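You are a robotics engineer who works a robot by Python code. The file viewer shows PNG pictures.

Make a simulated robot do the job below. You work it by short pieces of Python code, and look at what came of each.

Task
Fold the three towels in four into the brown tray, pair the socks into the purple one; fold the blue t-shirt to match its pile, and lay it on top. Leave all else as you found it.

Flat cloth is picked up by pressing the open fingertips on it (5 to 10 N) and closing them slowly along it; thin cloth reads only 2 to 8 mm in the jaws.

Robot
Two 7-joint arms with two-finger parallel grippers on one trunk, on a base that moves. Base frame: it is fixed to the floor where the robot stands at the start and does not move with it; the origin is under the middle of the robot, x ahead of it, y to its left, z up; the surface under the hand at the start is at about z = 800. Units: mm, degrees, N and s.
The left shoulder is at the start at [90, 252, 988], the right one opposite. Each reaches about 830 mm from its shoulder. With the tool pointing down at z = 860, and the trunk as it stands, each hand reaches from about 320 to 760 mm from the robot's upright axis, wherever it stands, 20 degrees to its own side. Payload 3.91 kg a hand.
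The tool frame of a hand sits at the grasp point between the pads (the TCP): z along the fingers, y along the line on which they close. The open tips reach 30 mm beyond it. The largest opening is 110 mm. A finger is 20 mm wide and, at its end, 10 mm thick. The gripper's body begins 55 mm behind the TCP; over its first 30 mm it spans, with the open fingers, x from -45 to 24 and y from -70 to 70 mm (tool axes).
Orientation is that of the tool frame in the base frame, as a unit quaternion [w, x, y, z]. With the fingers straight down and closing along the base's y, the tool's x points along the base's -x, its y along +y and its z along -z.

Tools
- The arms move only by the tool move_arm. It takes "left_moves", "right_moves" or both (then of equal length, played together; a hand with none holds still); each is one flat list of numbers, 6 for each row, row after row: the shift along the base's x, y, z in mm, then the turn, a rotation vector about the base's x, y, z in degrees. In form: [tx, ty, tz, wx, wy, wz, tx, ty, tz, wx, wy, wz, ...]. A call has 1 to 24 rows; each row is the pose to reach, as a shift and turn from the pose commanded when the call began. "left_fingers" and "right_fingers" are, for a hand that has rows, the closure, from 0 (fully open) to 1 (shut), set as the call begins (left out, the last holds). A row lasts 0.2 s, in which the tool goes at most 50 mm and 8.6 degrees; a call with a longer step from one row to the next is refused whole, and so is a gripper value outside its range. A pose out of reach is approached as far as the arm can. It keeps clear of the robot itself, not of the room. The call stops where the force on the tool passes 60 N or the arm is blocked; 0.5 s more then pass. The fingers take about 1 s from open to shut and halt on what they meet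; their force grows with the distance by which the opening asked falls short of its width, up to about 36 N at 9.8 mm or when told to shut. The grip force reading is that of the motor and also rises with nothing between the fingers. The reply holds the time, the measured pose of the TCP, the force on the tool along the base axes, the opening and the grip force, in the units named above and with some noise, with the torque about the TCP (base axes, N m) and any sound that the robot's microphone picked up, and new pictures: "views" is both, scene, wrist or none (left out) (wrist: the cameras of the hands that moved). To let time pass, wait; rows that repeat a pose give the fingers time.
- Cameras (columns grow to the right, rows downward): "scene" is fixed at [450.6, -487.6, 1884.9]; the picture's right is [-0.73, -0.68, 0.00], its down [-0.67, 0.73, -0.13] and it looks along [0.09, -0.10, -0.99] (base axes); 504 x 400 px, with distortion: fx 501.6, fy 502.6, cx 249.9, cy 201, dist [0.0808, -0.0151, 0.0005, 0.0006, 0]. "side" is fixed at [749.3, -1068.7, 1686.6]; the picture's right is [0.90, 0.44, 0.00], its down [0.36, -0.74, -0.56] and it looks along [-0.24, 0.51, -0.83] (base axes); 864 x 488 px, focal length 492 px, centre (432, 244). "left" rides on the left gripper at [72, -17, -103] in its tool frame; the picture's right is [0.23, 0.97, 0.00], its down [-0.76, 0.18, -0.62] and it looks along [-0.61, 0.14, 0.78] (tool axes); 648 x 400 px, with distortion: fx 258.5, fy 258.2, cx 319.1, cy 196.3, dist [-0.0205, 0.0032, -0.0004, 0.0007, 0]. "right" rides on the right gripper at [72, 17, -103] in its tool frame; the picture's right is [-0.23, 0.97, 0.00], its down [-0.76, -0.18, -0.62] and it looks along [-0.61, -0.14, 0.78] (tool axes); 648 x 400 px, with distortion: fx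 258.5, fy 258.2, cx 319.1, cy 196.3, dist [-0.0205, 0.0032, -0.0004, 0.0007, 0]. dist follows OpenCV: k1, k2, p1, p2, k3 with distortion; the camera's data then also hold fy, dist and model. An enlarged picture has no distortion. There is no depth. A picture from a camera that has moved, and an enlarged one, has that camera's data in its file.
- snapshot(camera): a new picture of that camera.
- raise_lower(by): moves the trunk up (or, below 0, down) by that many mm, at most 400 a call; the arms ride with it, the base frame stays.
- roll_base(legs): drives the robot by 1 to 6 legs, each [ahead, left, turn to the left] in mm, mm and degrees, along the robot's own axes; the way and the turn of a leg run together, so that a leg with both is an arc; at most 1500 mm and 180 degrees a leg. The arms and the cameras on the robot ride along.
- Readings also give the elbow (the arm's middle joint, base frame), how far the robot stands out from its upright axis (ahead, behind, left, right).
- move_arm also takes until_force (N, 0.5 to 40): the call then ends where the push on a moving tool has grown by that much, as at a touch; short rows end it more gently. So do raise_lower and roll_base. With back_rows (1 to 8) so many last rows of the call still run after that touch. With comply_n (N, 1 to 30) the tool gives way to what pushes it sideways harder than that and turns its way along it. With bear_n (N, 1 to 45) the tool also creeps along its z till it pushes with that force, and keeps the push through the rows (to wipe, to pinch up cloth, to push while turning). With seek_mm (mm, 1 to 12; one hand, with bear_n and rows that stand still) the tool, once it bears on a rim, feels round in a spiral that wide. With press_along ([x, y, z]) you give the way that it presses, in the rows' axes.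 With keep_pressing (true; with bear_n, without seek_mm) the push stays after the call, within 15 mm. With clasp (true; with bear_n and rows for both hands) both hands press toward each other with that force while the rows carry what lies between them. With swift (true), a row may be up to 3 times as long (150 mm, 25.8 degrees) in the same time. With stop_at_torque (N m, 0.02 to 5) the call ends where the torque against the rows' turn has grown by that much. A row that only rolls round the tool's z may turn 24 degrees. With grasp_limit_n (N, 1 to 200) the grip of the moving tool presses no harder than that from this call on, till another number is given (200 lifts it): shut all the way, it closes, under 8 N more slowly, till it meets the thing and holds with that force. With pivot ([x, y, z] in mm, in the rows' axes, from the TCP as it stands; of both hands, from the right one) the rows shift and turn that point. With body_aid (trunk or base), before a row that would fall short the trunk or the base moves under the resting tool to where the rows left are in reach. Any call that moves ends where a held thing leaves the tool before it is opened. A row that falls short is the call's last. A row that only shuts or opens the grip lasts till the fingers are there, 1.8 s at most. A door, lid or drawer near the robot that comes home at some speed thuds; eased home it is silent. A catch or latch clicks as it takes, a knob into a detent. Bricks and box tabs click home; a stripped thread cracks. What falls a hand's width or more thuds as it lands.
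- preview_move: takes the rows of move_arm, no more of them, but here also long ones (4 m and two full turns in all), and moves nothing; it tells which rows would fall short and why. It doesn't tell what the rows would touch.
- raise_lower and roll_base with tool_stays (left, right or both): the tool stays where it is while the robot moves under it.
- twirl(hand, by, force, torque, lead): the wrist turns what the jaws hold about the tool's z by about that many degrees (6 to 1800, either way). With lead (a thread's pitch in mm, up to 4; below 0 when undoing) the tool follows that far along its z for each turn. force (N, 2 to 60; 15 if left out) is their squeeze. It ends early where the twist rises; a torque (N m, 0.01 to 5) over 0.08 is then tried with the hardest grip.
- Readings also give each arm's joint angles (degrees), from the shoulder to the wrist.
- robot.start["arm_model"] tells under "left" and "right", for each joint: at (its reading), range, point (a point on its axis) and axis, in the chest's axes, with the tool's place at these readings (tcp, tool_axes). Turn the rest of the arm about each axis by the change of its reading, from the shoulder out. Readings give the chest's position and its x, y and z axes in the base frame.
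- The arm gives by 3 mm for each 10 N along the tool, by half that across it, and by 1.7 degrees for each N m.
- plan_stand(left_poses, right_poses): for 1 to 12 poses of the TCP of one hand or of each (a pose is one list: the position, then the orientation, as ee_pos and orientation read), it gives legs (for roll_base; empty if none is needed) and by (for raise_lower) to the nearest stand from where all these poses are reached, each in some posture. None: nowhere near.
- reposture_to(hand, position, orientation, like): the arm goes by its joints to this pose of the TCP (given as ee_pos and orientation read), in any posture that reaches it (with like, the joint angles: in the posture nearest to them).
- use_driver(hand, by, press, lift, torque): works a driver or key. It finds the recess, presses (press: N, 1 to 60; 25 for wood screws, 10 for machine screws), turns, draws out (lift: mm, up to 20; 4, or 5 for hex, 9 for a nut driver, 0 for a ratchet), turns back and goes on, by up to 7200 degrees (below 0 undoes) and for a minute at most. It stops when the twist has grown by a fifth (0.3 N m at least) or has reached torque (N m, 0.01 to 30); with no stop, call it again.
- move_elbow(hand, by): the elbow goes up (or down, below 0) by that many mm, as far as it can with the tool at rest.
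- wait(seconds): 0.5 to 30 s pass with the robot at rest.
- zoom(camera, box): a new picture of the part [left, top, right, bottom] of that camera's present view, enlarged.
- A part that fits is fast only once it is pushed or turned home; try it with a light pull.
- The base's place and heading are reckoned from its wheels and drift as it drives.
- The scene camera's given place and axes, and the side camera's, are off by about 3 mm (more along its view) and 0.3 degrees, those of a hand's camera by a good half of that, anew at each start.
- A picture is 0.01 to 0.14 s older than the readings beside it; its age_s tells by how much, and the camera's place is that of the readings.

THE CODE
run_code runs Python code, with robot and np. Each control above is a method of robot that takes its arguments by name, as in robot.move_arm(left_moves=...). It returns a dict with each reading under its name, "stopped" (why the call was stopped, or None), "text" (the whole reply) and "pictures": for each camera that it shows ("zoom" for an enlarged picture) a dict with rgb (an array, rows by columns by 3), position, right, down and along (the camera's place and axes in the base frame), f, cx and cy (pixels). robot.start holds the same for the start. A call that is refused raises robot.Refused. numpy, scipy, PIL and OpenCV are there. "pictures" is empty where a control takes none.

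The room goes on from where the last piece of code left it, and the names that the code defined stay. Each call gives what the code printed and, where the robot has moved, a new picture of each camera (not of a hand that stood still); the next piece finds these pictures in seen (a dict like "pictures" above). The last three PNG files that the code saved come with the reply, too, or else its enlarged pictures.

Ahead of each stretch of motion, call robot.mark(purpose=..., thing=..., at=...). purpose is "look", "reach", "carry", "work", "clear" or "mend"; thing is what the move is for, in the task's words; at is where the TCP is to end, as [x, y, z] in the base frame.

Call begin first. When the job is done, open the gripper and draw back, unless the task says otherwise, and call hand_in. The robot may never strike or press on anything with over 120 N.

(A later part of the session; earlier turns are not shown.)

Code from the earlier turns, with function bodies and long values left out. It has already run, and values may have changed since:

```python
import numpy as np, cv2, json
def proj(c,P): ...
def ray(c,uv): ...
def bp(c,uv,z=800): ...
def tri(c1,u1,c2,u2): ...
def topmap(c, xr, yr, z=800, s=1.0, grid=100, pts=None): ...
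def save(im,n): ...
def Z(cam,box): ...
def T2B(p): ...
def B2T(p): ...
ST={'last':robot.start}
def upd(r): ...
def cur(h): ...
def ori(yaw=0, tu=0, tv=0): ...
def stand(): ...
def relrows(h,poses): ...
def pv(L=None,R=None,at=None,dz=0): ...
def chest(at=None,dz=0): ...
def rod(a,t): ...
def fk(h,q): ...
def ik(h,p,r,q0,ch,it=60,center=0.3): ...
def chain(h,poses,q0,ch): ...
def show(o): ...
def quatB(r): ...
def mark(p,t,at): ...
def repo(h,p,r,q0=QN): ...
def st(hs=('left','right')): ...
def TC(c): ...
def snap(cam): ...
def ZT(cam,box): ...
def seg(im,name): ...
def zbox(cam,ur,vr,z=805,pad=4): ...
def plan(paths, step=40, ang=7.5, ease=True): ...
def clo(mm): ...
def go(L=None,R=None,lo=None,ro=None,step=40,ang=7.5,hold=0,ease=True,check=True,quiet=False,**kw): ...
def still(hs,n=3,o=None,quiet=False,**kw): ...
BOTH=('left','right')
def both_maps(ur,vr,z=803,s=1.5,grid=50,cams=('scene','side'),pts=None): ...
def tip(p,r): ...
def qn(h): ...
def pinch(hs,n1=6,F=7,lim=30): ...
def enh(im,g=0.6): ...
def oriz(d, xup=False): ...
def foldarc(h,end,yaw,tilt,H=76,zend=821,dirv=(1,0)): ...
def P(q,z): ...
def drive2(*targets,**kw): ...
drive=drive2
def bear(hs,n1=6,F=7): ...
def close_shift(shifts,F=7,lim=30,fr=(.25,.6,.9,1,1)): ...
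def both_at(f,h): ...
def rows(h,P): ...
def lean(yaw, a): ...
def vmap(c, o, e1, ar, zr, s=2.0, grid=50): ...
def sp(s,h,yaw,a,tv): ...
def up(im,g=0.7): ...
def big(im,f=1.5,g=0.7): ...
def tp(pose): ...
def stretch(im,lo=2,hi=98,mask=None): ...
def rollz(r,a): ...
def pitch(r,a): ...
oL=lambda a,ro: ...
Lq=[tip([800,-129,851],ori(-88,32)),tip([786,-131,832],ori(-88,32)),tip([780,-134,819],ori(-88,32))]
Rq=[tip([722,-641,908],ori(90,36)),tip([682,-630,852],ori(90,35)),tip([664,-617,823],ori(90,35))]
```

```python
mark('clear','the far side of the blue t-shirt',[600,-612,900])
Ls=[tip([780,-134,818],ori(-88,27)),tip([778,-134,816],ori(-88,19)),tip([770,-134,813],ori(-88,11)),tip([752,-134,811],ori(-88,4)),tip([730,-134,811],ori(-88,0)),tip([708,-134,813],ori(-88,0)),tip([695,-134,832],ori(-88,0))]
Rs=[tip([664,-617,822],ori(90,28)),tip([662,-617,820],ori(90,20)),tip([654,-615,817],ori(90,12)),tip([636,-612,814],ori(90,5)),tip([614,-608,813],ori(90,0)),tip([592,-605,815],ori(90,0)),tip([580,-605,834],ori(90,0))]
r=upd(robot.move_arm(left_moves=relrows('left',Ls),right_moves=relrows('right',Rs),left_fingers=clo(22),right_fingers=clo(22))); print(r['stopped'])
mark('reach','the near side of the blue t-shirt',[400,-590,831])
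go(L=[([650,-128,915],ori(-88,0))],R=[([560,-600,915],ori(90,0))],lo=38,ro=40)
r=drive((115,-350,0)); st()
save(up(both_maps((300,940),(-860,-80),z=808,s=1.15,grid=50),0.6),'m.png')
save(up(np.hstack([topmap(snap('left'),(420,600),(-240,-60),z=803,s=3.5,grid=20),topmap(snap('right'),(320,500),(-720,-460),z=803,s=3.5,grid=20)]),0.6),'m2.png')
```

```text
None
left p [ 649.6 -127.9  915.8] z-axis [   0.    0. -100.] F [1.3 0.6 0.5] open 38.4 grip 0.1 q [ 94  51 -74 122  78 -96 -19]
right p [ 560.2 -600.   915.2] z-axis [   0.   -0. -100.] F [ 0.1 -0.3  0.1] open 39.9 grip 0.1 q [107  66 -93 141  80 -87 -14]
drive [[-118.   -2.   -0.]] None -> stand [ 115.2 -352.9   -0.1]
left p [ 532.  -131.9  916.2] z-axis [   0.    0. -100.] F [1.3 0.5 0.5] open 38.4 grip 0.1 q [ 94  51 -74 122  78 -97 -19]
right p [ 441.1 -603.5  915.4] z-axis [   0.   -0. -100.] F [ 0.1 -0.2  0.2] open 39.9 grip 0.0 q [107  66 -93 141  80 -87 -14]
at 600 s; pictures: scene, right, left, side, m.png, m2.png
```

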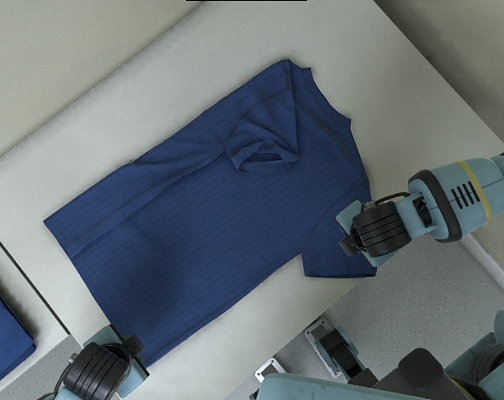

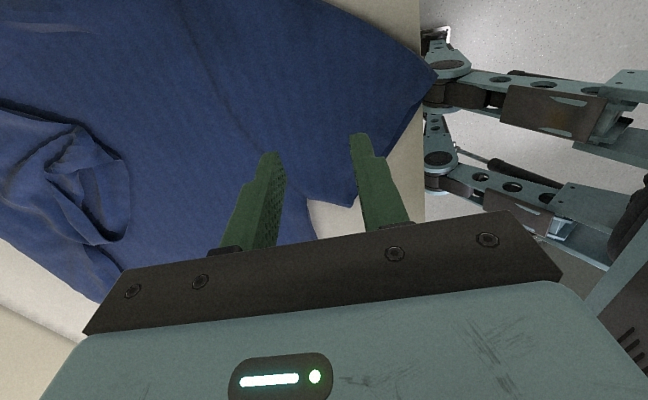

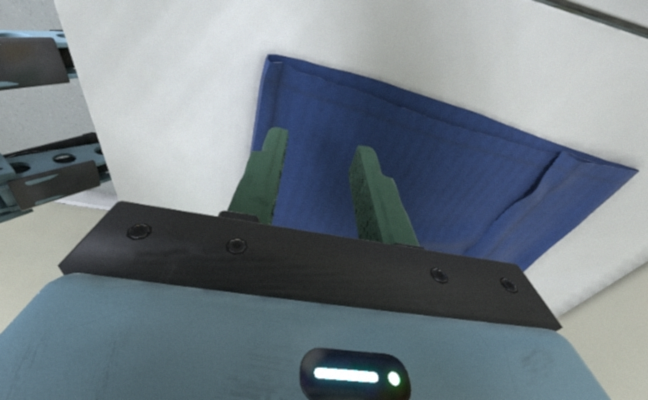

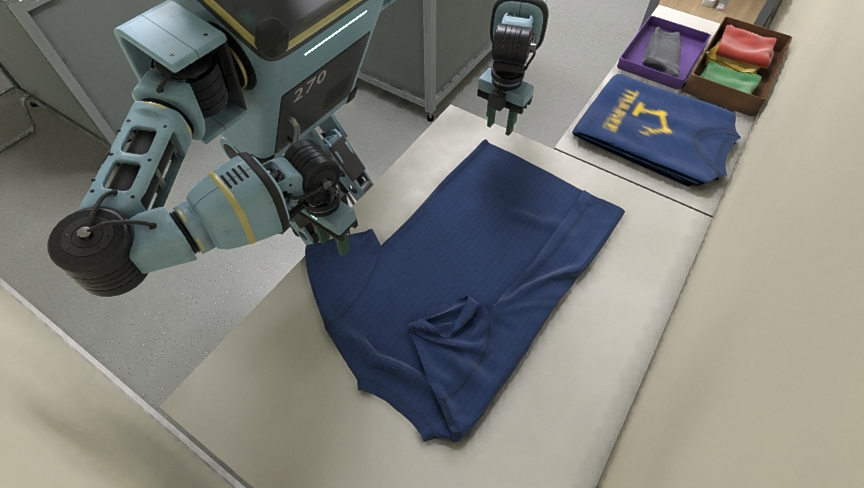

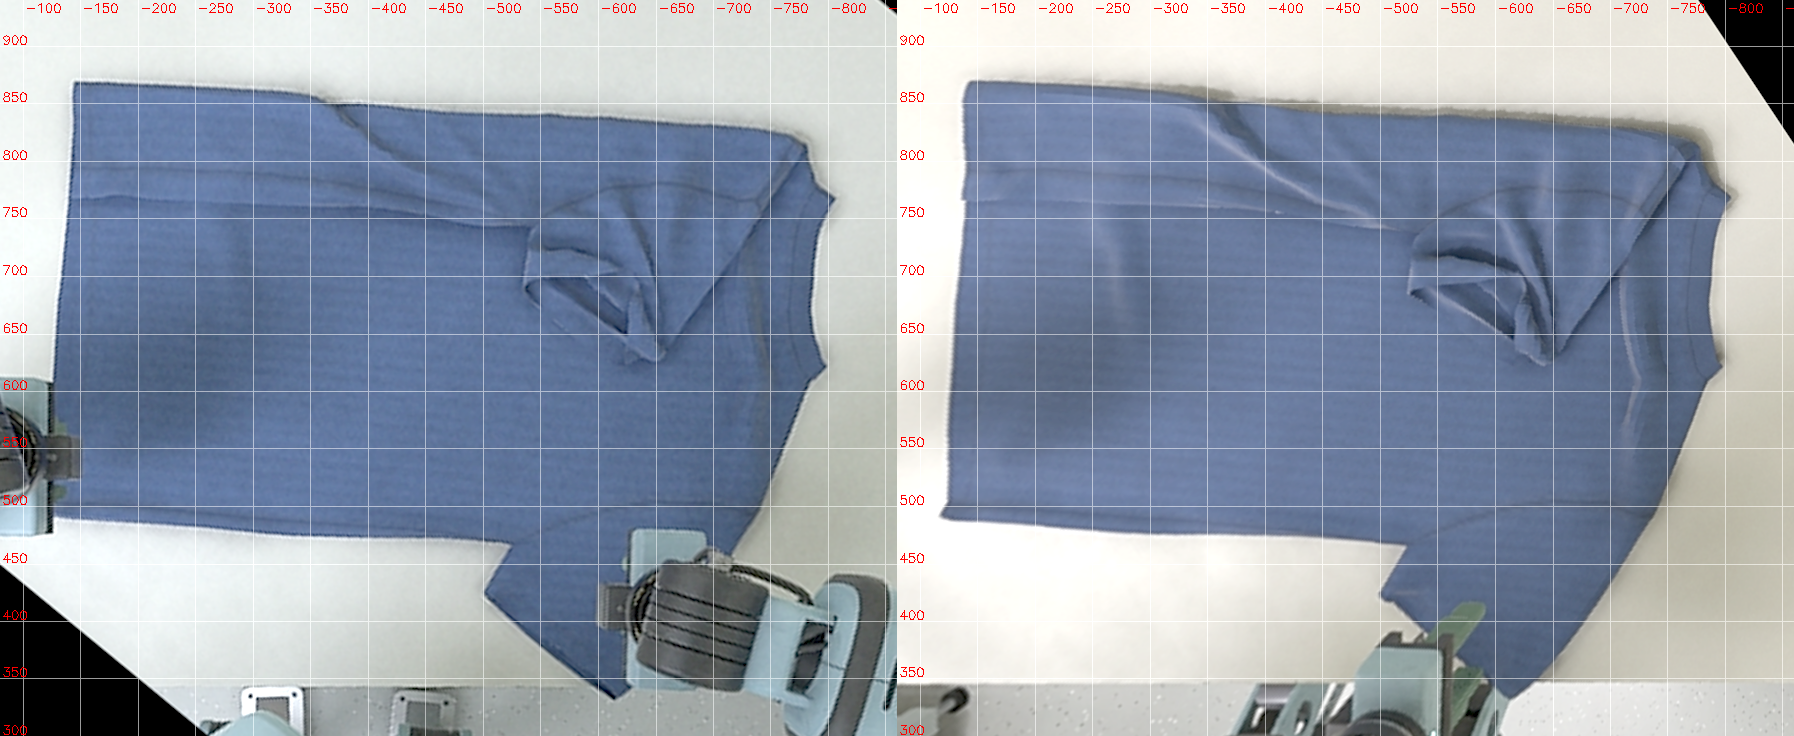

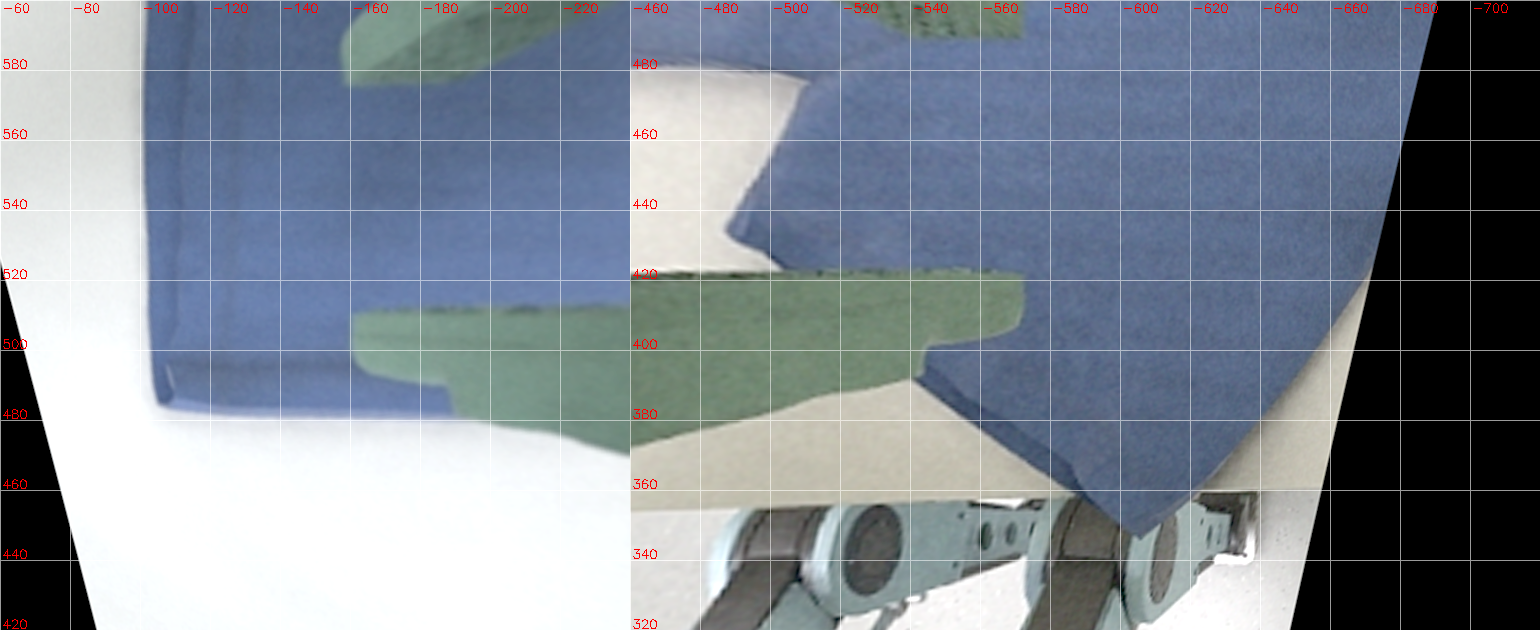

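```python
GL=np.array([499,-123.]); GR=np.array([394,-594.])
Lq=[tip(P(GL,808),ori(-92,-5)),tip(P(GL,801),ori(-92,-5)),tip([680,-133,818],ori(-92,-20))]
Rq=[tip(P(GR,808),ori(88,-6)),tip(P(GR,801),ori(88,-6)),tip([731,-612,824],ori(88,-12))]
show(chain('left',Lq,ST['last']['left_joint angles'],chest())); show(chain('right',Rq,ST['last']['right_joint angles'],chest()))
print(pv(Lq,Rq))
```

```text
[100  53 -96 121  77 -81 -22] err 0 margin 23 [ 390.  150. 1093.]
    [101  53 -98 121  77 -79 -22] err 0 margin 23 [ 392.  149. 1094.]
    [ 108   22 -103   55  105  -91  -61] err 0 margin 24 [ 491.    1. 1110.]
    [ 95  63 -99 141  70 -82  -9] err 0 margin 3 [ 339. -886. 1090.]
    [ 94  63 -98 140  68 -81  -9] err 0 margin 4 [ 338. -885. 1085.]
    [107  23 -98  46  97 -88 -65] err 0 margin 27 [ 490. -703. 1107.]
every row is in reach
at 600 s; pictures: scene, side
```

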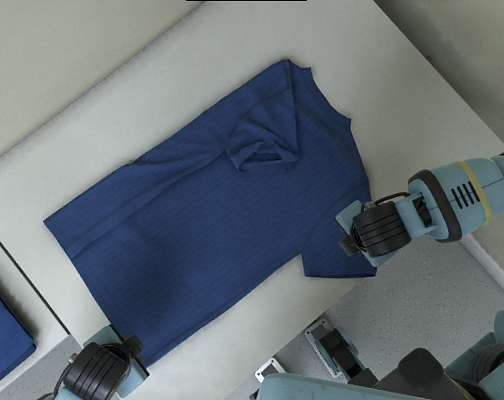

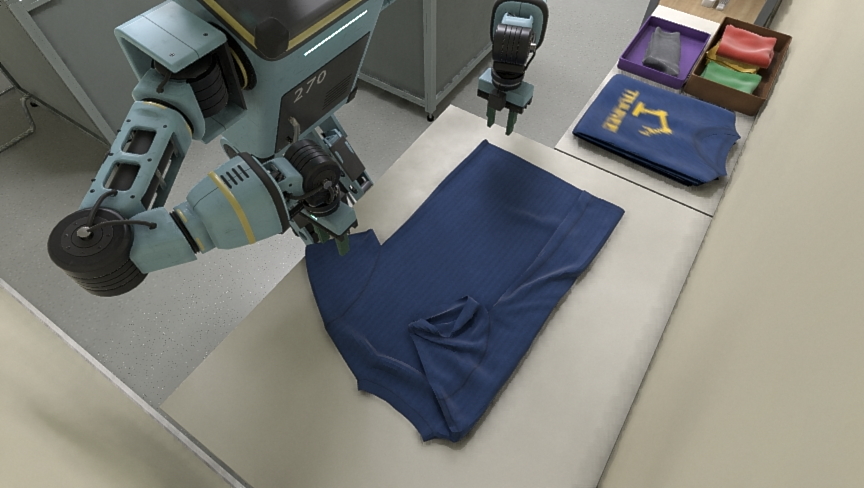

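```python
mark('reach','the near side of the blue t-shirt',P(GR,831))
go(L=[tip(P(GL+[8,-2],845),ori(-91,-2)),tip(P(GL,808),ori(-92,-3))],R=[tip(P(GR+[14,-2],845),ori(88,-3)),tip(P(GR,808),ori(88,-4))],step=24,quiet=True)
bear(BOTH)
r=close_shift({'left':(8,0),'right':(8,0)})
```

```text
left p [ 501.5 -123.6  831.6] z-axis [  -5.    0. -100.] F [0.4 1.9 8.2] open 38.0 grip 0.1 q [ 84  53 -79 122  69 -89 -24]
right p [ 395.7 -593.9  831.9] z-axis [  -6.   -0. -100.] F [ 0.  -0.9  6.7] open 39.9 grip 0.0 q [  94   64 -100  142   65  -81   -7]
None
left p [ 509.  -123.8  831.2] z-axis [  -5.    0. -100.] F [ 2.  -0.   6.5] open 3.4 grip 30.4 q [ 84  52 -79 121  70 -89 -25]
right p [ 404.2 -594.   830.6] z-axis [  -7.    0. -100.] F [ 0.7 -0.5  5.7] open 0.0 grip 27.9 q [ 95  63 -99 140  66 -81  -9]
at 605 s; pictures: scene, right, left, side
```

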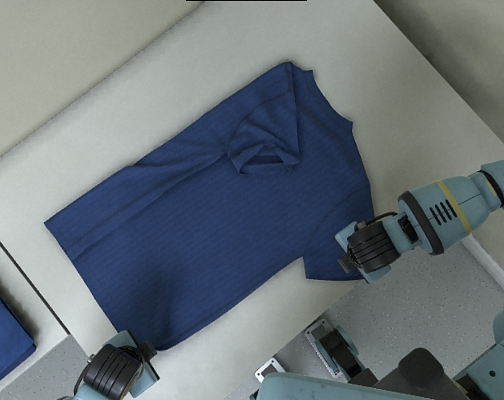

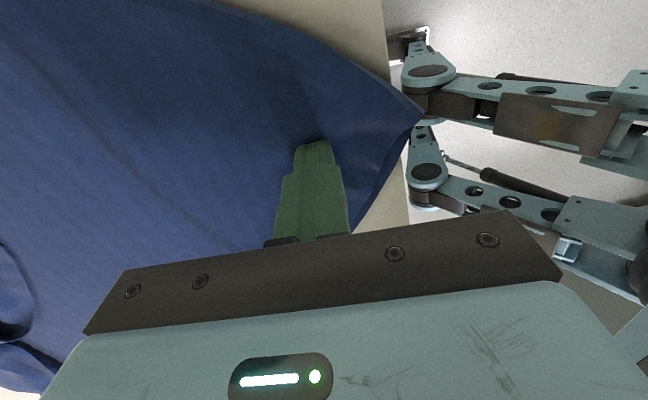

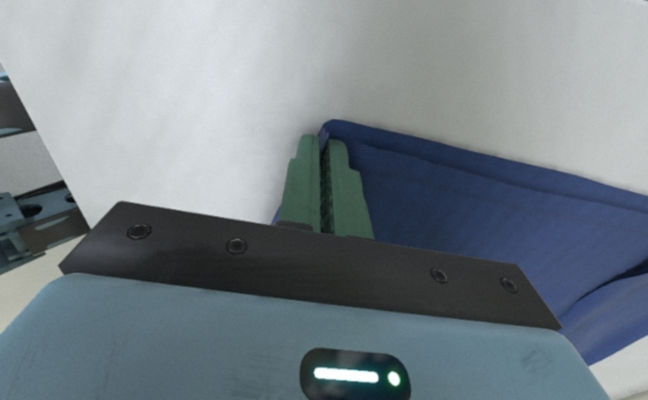

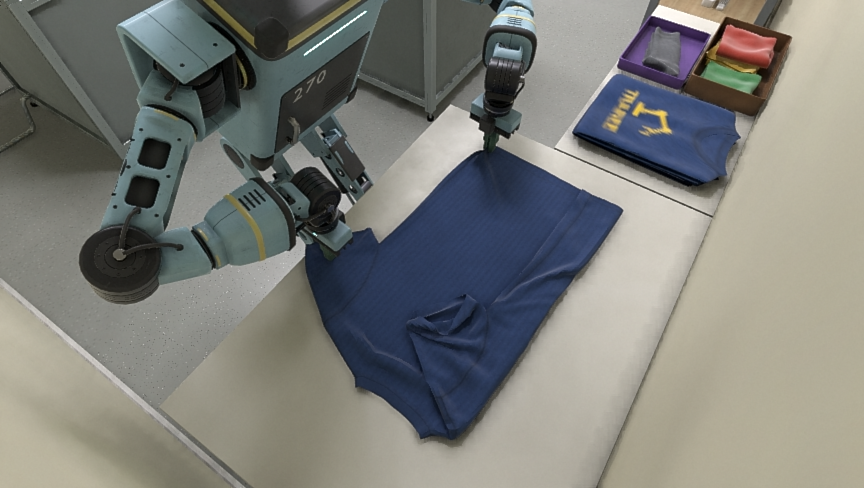

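```python
GR=np.array([403,-574.])
mark('mend','the near sleeve of the blue t-shirt',P(GR,831))
Rq=[tip([404,-590,814],ori(88,-2)),tip(P(GR,816),ori(88,0))]
print(pv(R=Rq+[tip(P(GR,800),ori(88,0))]))
go(R=Rq,step=12,quiet=True)
still(('right',),n=2,o=42,quiet=True)
go(R=[tip(P(GR,807),ori(88,0))],quiet=True)
bear(('right',))
r=close_shift({'right':(10,0)})
```

```text
every row is in reach
right p [ 402.8 -574.   830.4] z-axis [   0.   -0. -100.] F [ 0.3 -1.1  6. ] open 42.2 grip 0.1 q [ 93  59 -99 142  61 -82  -2]
None
right p [ 412.9 -573.8  830.3] z-axis [   0.    0. -100.] F [-1.3 -0.2  8.7] open 3.4 grip 35.9 q [ 94  59 -98 140  62 -82  -4]
at 611 s; pictures: scene, right, side
```

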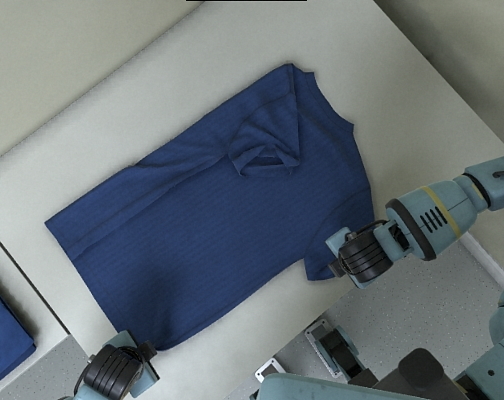

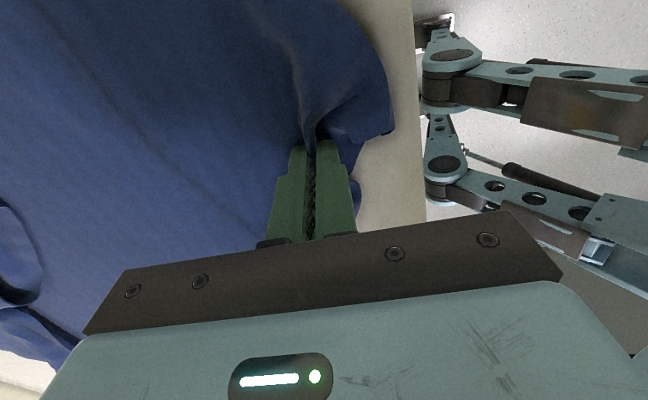

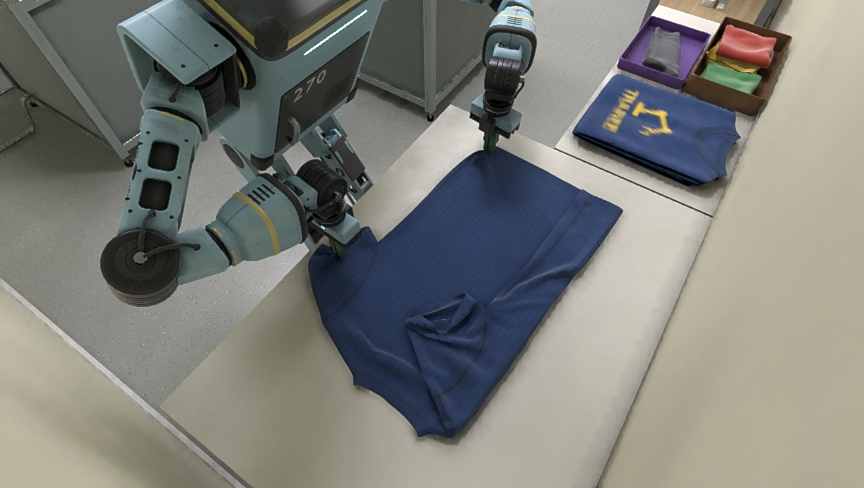

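```python
def outline_far(c,vs,ur=(760,920),z=809):
    im=topmap(c,ur,(vs[0]-2,vs[-1]+2) if vs[0]<vs[-1] else (vs[-1]-2,vs[0]+2),z=z,s=1,grid=0).astype(float)
    vmax=max(vs)+2; out=[]
    for v in vs:
        col=im[:,int(vmax-v)]; m=(col[:,2]>col[:,0]*1.35)
        i=np.argmax(m) if m.any() else -1; out.append(ur[1]-i)
    return out
vs=[-750,-700,-600,-500,-400,-300,-200,-160]
for cam in('scene','side'):
    c=zbox(cam,(760,920),(-800,-120),809); print(cam,dict(zip(vs,outline_far(c,vs))))
save(up(both_maps((300,940),(-860,-80),z=808,s=1.15,grid=50),0.6),'m.png')
```

```text
scene {-750: np.int64(814), -700: np.int64(820), -600: np.int64(829), -500: np.int64(833), -400: np.int64(842), -300: np.int64(855), -200: np.int64(861), -160: np.int64(863)}
side {-750: np.int64(811), -700: np.int64(818), -600: np.int64(828), -500: np.int64(832), -400: np.int64(842), -300: np.int64(854), -200: np.int64(862), -160: np.int64(864)}
at 611 s; pictures: m.png
```

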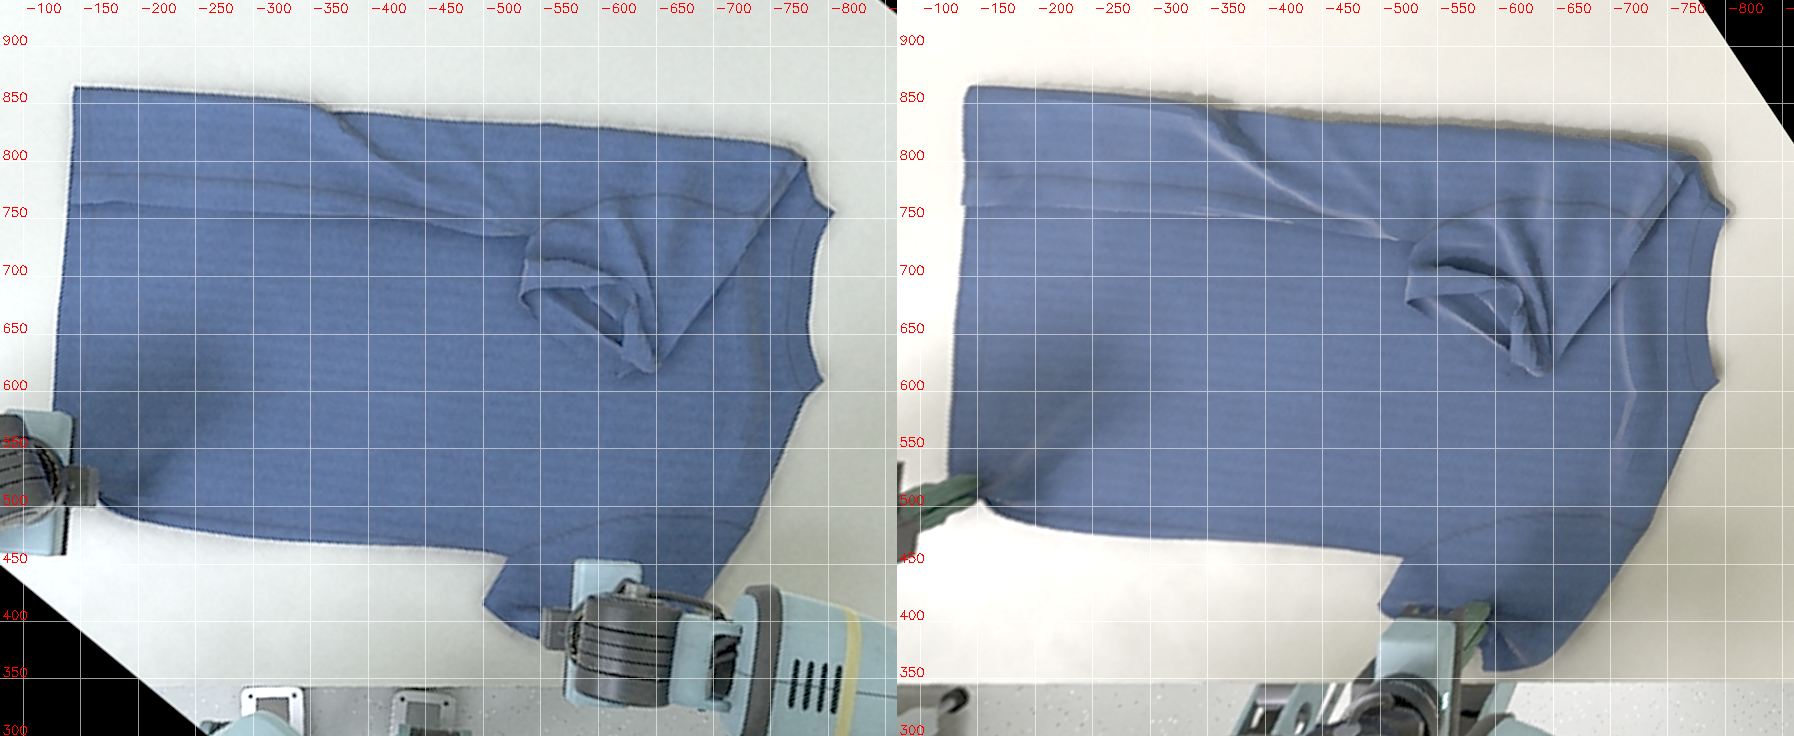

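```python
Lq=[tip([519,-126,838],ori(-92,-6)),tip([547,-127,866],ori(-92,-10)),tip([585,-128,876],ori(-92,-14)),tip([623,-130,868],ori(-92,-18)),tip([650,-132,843],ori(-92,-21)),tip([660,-134,819],ori(-92,-22))]
Rq=[tip([434,-584,878],ori(88,-4)),tip([491,-597,935],ori(88,-8)),tip([569,-602,956],ori(88,-10)),tip([647,-604,938],ori(88,-12)),tip([700,-604,882],ori(88,-14)),tip([714,-597,828],ori(88,-14))]
mark('work','fold the near side of the blue t-shirt',Rq[-1][0])
r=go(L=Lq,R=Rq,step=24)
save(big(Z('side',[300,110,700,450])['rgb'],1.7,0.6),'a.png')
save(up(both_maps((480,920),(-860,-80),z=809,s=1.15,grid=50),0.6),'m.png')
```

```text
left p [ 671.6 -133.8  844.7] z-axis [-37.  -0. -93.] F [1.4 0.5 0.3] open 3.4 grip 35.6 q [  98   25  -81   60   88 -101  -57]
right p [ 721.8 -597.5  854.6] z-axis [-24.  -0. -97.] F [-0.4 -0.1  0.4] open 3.4 grip 36.1 q [103  24 -88  51  90 -93 -61]
at 616 s; pictures: scene, right, left, side, a.png, m.png
```

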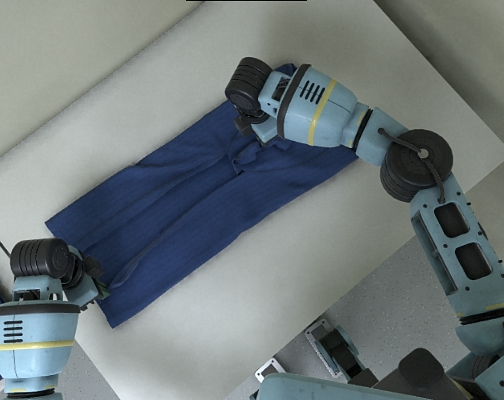

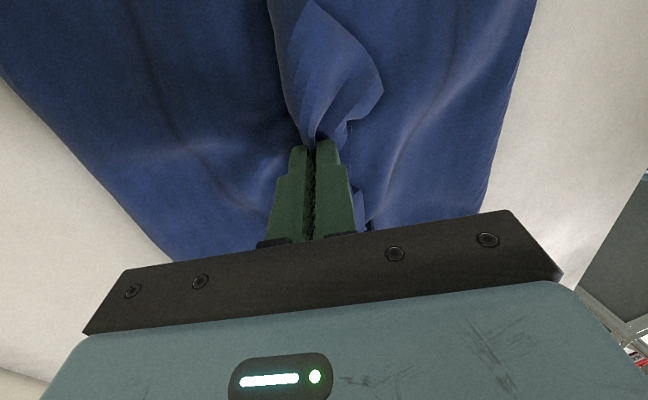

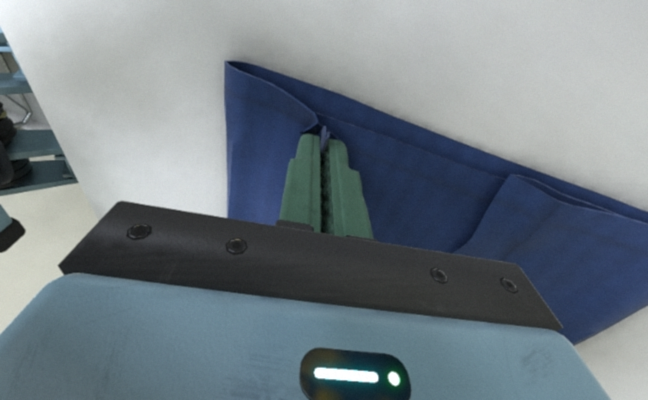

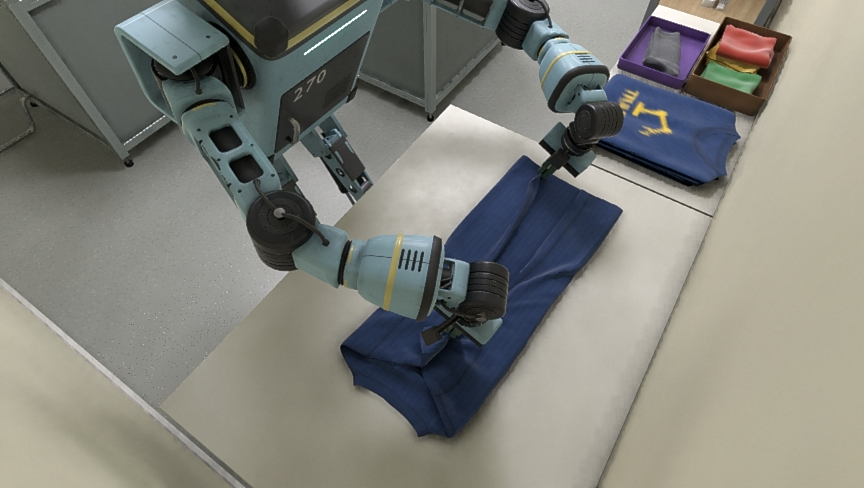

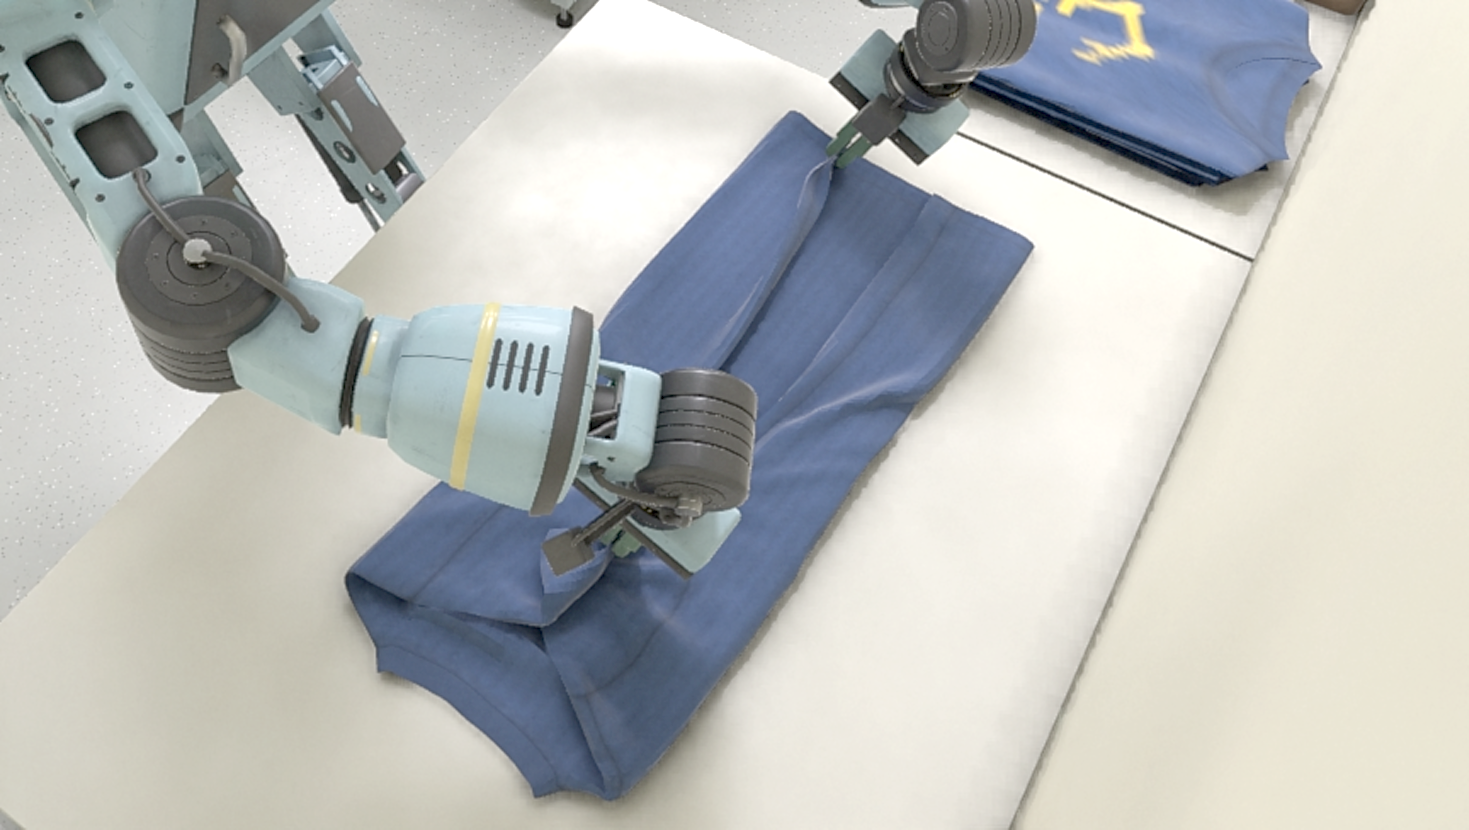

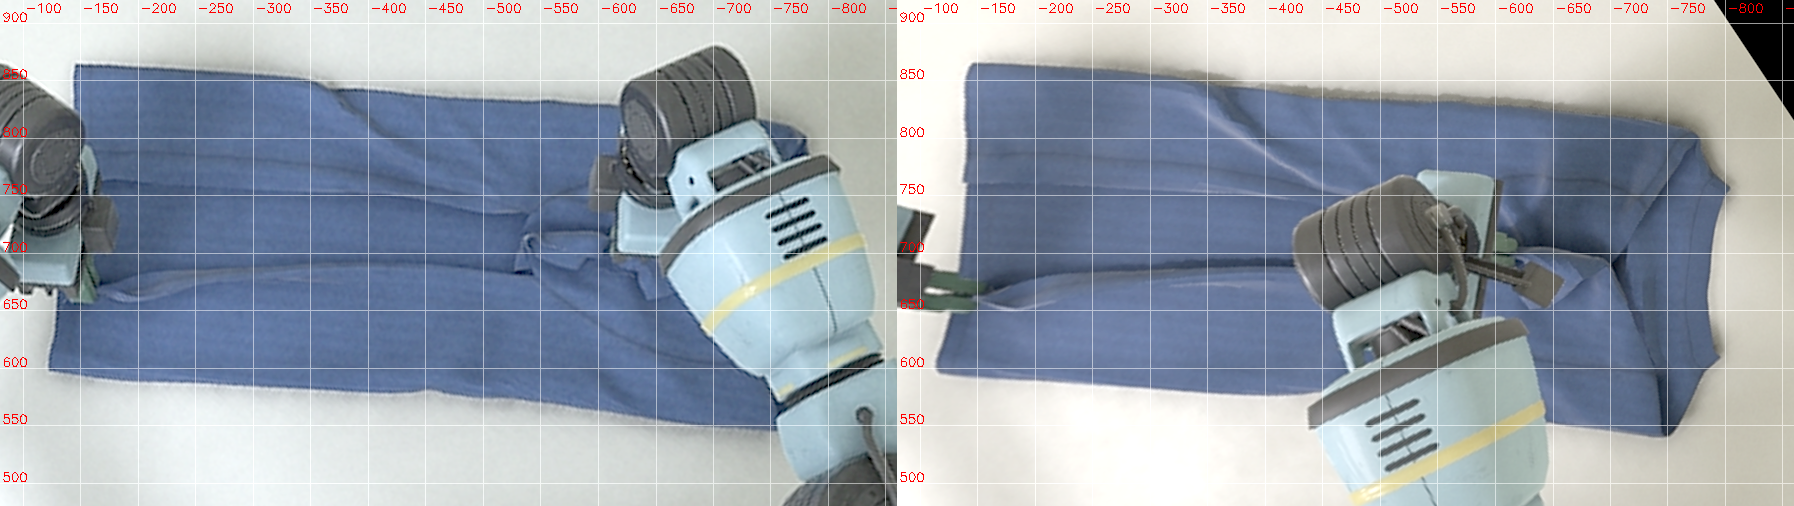

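```python
mark('clear','the near side of the blue t-shirt',[760,-600,900])
Ls=[tip([660,-134,818],ori(-92,-19)),tip([662,-134,816],ori(-92,-14)),tip([670,-134,813],ori(-92,-8)),tip([688,-135,811],ori(-92,-3)),tip([708,-136,811],ori(-92,0)),tip([728,-137,814],ori(-92,0)),tip([738,-137,836],ori(-92,2))]
Rs=[tip([714,-597,827],ori(88,-12)),tip([716,-597,825],ori(88,-8)),tip([724,-600,822],ori(88,-4)),tip([742,-604,820],ori(88,0)),tip([762,-608,820],ori(88,3)),tip([782,-610,823],ori(88,6)),tip([790,-610,845],ori(88,8))]
print(pv(Ls,Rs))
r=upd(robot.move_arm(left_moves=relrows('left',Ls),right_moves=relrows('right',Rs),left_fingers=clo(22),right_fingers=clo(22))); print(r['stopped'])
qL=r['left_joint angles']; qR=r['right_joint angles']
for at in[(215,-650,0),(225,-630,0),(225,-640,-6)]:
    ch=chest(at); print(at)
    show(chain('left',[([585,-725,900],ori(-4)),([585,-725,832],ori(-4))],qL,ch))
    show(chain('right',[([810,-740,900],ori(-4)),([810,-740,832],ori(-4))],qR,ch))
    print(pv([([585,-725,832],ori(-4))],[([810,-740,832],ori(-4))],at=at)[:300])
save(up(both_maps((480,920),(-860,-80),z=809,s=1.15,grid=50),0.6),'m.png')
```

```text
every row is in reach
None
(215, -650, 0)
    [113   0 -99 100  87 -81  96] err 0 margin 23 [ 607. -421. 1140.]
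    [ 103    0 -101   96   77  -80   94] err 0 margin 23 [ 600. -423. 1081.]
    [112  17 -96  69  90 -82  57] err 0 margin 33 [ 602. -964. 1132.]
    [104  15 -96  65  84 -78  55] err 0 margin 37 [ 599. -954. 1090.]
every row is in reach
(225, -630, 0)
    [113  -3 -99  98  87 -81  97] err 0 margin 20 [ 615. -422. 1137.]
    [ 103   -3 -101   94   77  -81   96] err 0 margin 20 [ 606. -422. 1077.]
    [112  21 -97  74  89 -82  58] err 0 margin 33 [ 607. -968. 1134.]
    [105  19 -97  70  84 -77  56] err 0 margin 38 [ 604. -959. 1092.]
every row is in reach
(225, -640, -6)
    [ 114    5 -100  105   86  -80  103] err 0 margin 28 [ 643. -427. 1143.]
    [ 104    5 -102  102   77  -79  101] err 0 margin 28 [ 636. -427. 1085.]
    [112   9 -96  64  90 -83  53] err 0 margin 32 [ 588. -950. 1130.]
    [104   7 -96  59  84 -78  51] err 0 margin 30 [ 583. -939. 1087.]
every row is in reach
at 618 s; pictures: scene, right, left, side, m.png
```

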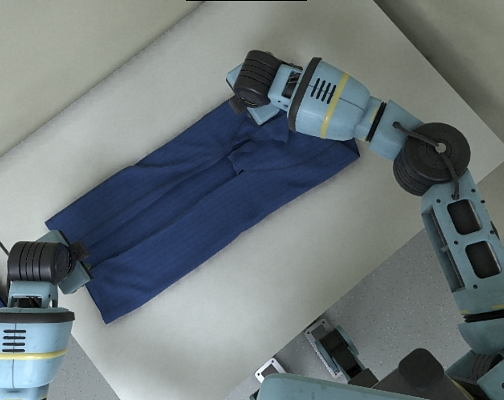

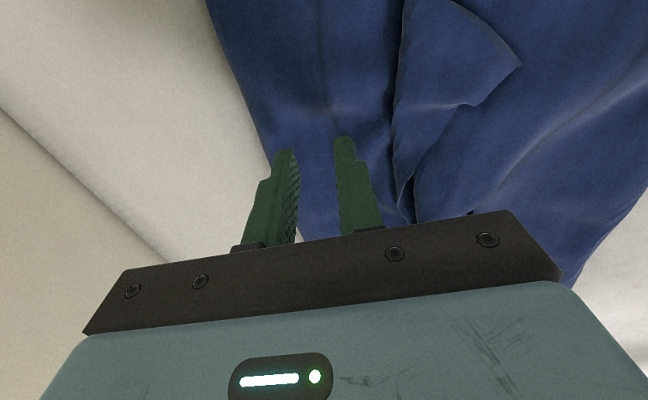

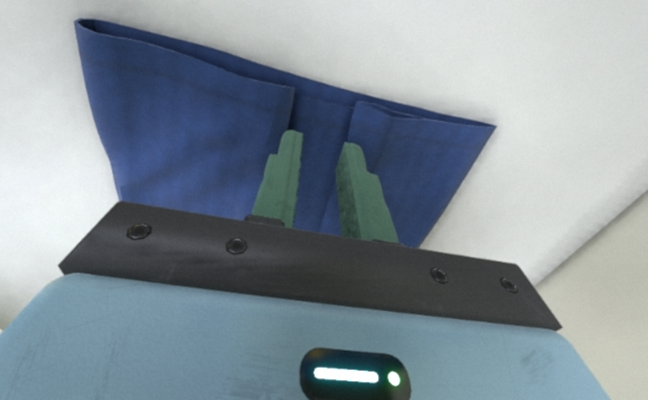

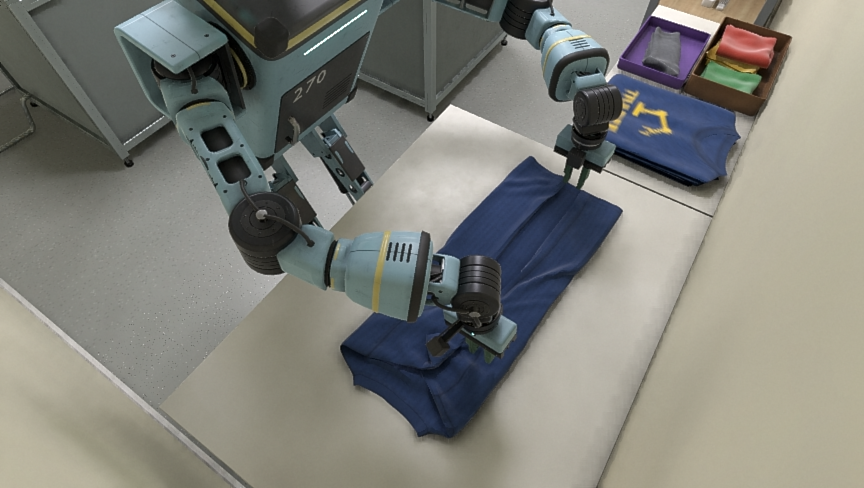

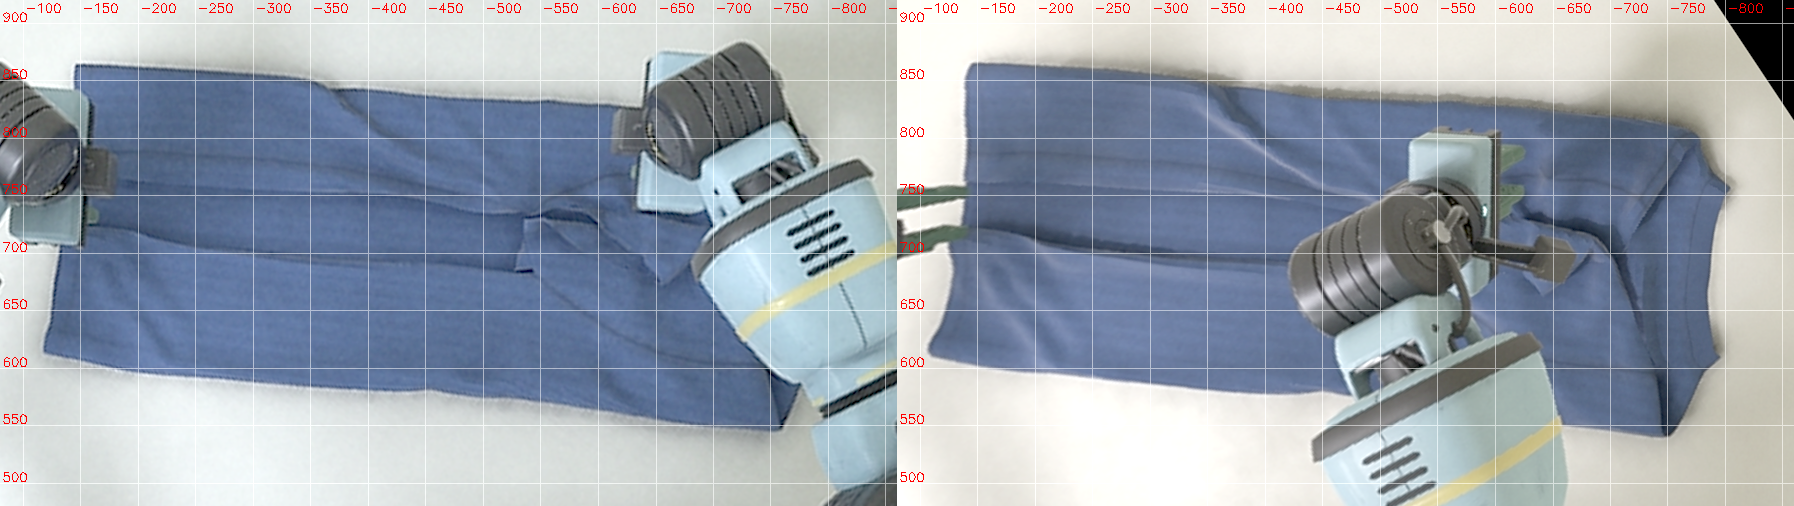

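```python
mark('reach','the shoulders of the blue t-shirt',[810,-740,832])
go(L=[([660,-200,920],ori(-70,0)),([490,-425,925],ori(-4))],R=[([770,-570,925],ori(65,4)),([705,-450,925],ori(-4))],lo=42,ro=42,ang=8.3)
r=drive((222,-635,0)); st(); print(B2T(r['right_elbow']),r['stands out'])
save(up(np.hstack([topmap(snap(c),(520,860),(-830,-620),z=804,s=3,grid=20) for c in('left','right')]),0.6),'m2.png')
```

```text
left p [ 489.7 -425.6  925.3] z-axis [   0.    1. -100.] F [1.4 0.8 0.2] open 42.2 grip 0.1 q [102   1 -84 100  78 -98  94]
right p [ 705.6 -450.1  925.5] z-axis [   0.   -1. -100.] F [ 0.  -0.2  0.5] open 42.6 grip 0.0 q [109  18 -86  72  83 -90  58]
drive [[ 108. -282.    0.]] None -> stand [ 228.5 -641.4    0.7]
left p [ 603.  -708.6  925.3] z-axis [   0.    1. -100.] F [1.8 0.6 0.3] open 42.2 grip 0.0 q [102   1 -84 100  78 -98  94]
right p [ 818.8 -730.9  924.9] z-axis [   0.   -1. -100.] F [ 0.3 -0.2  0.5] open 42.6 grip 0.0 q [108  18 -86  72  83 -90  58]
[ 614.1 -960.7 1118. ] [640.0, 280.0, 310.0, 400.0]
at 624 s; pictures: scene, right, left, side, m2.png
```

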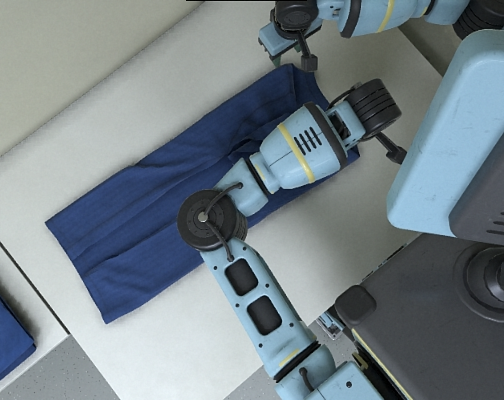

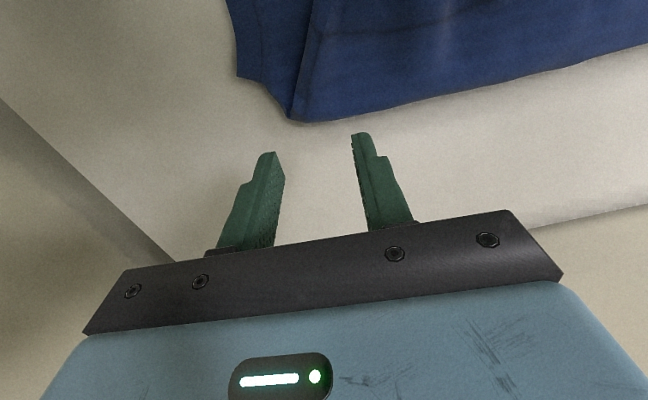

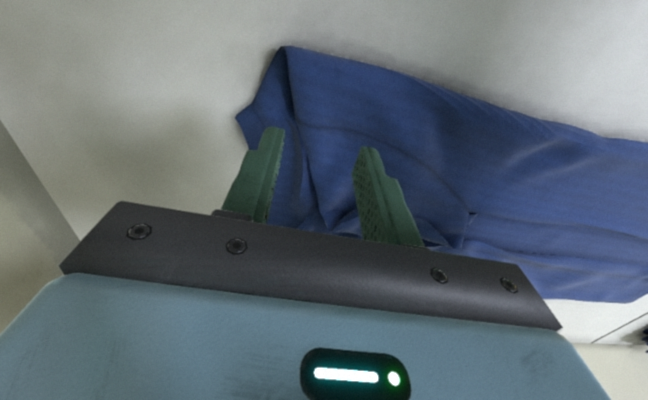

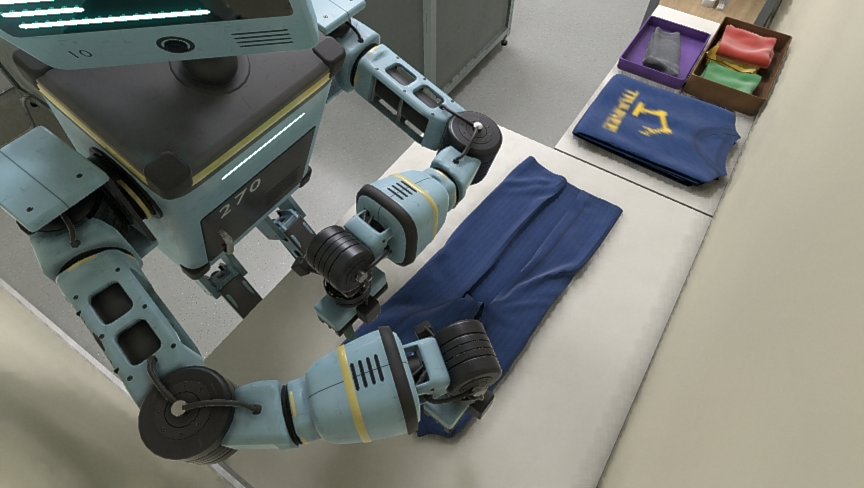

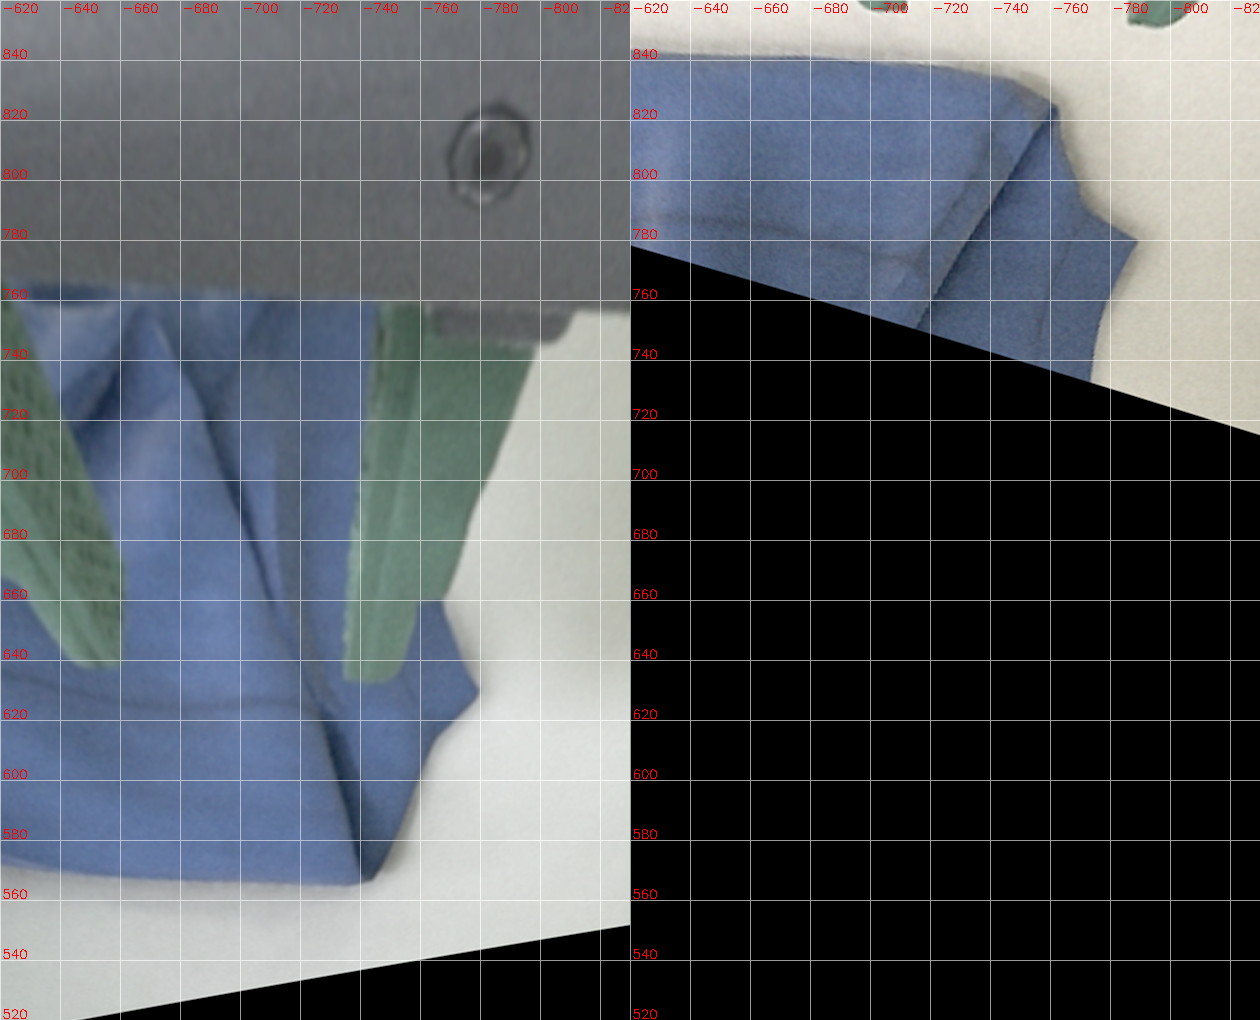

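```python
GL=np.array([586,-737.]); GR=np.array([812,-746.])
go(L=[(P(GL+[4,6],872),ori(-3)),(P(GL,839),ori(-3))],R=[(P(GR+[2,4],872),ori(-3)),(P(GR,839),ori(-3))],lo=44,ro=44,step=24,quiet=True)
bear(BOTH)
r=close_shift({'left':(0.5,9),'right':(0.5,9)})
save(big(Z('left',[180,20,460,193])['rgb'],1.3,0.6),'l.png'); save(big(Z('right',[180,20,460,193])['rgb'],1.3,0.6),'r.png')
```

```text
left p [ 585.8 -737.3  831.7] z-axis [  -0.    1. -100.] F [2.3 1.1 7.8] open 42.6 grip 0.6 q [ 94  -3 -92  93  68 -91  93]
right p [ 812.2 -745.9  831.2] z-axis [  -0.    0. -100.] F [-0.4 -1.1  5.3] open 42.2 grip 0.1 q [100  20 -88  70  77 -82  55]
None
left p [ 585.8 -727.8  832. ] z-axis [   1.    0. -100.] F [1.5 1.2 8. ] open 1.5 grip 31.9 q [ 93  -1 -92  95  68 -91  94]
right p [ 812.7 -737.2  831.4] z-axis [   0.    0. -100.] F [-0.8 -1.1  6.5] open 4.2 grip 21.6 q [100  18 -88  70  77 -82  56]
at 629 s; pictures: scene, right, left, side, l.png, r.png
```

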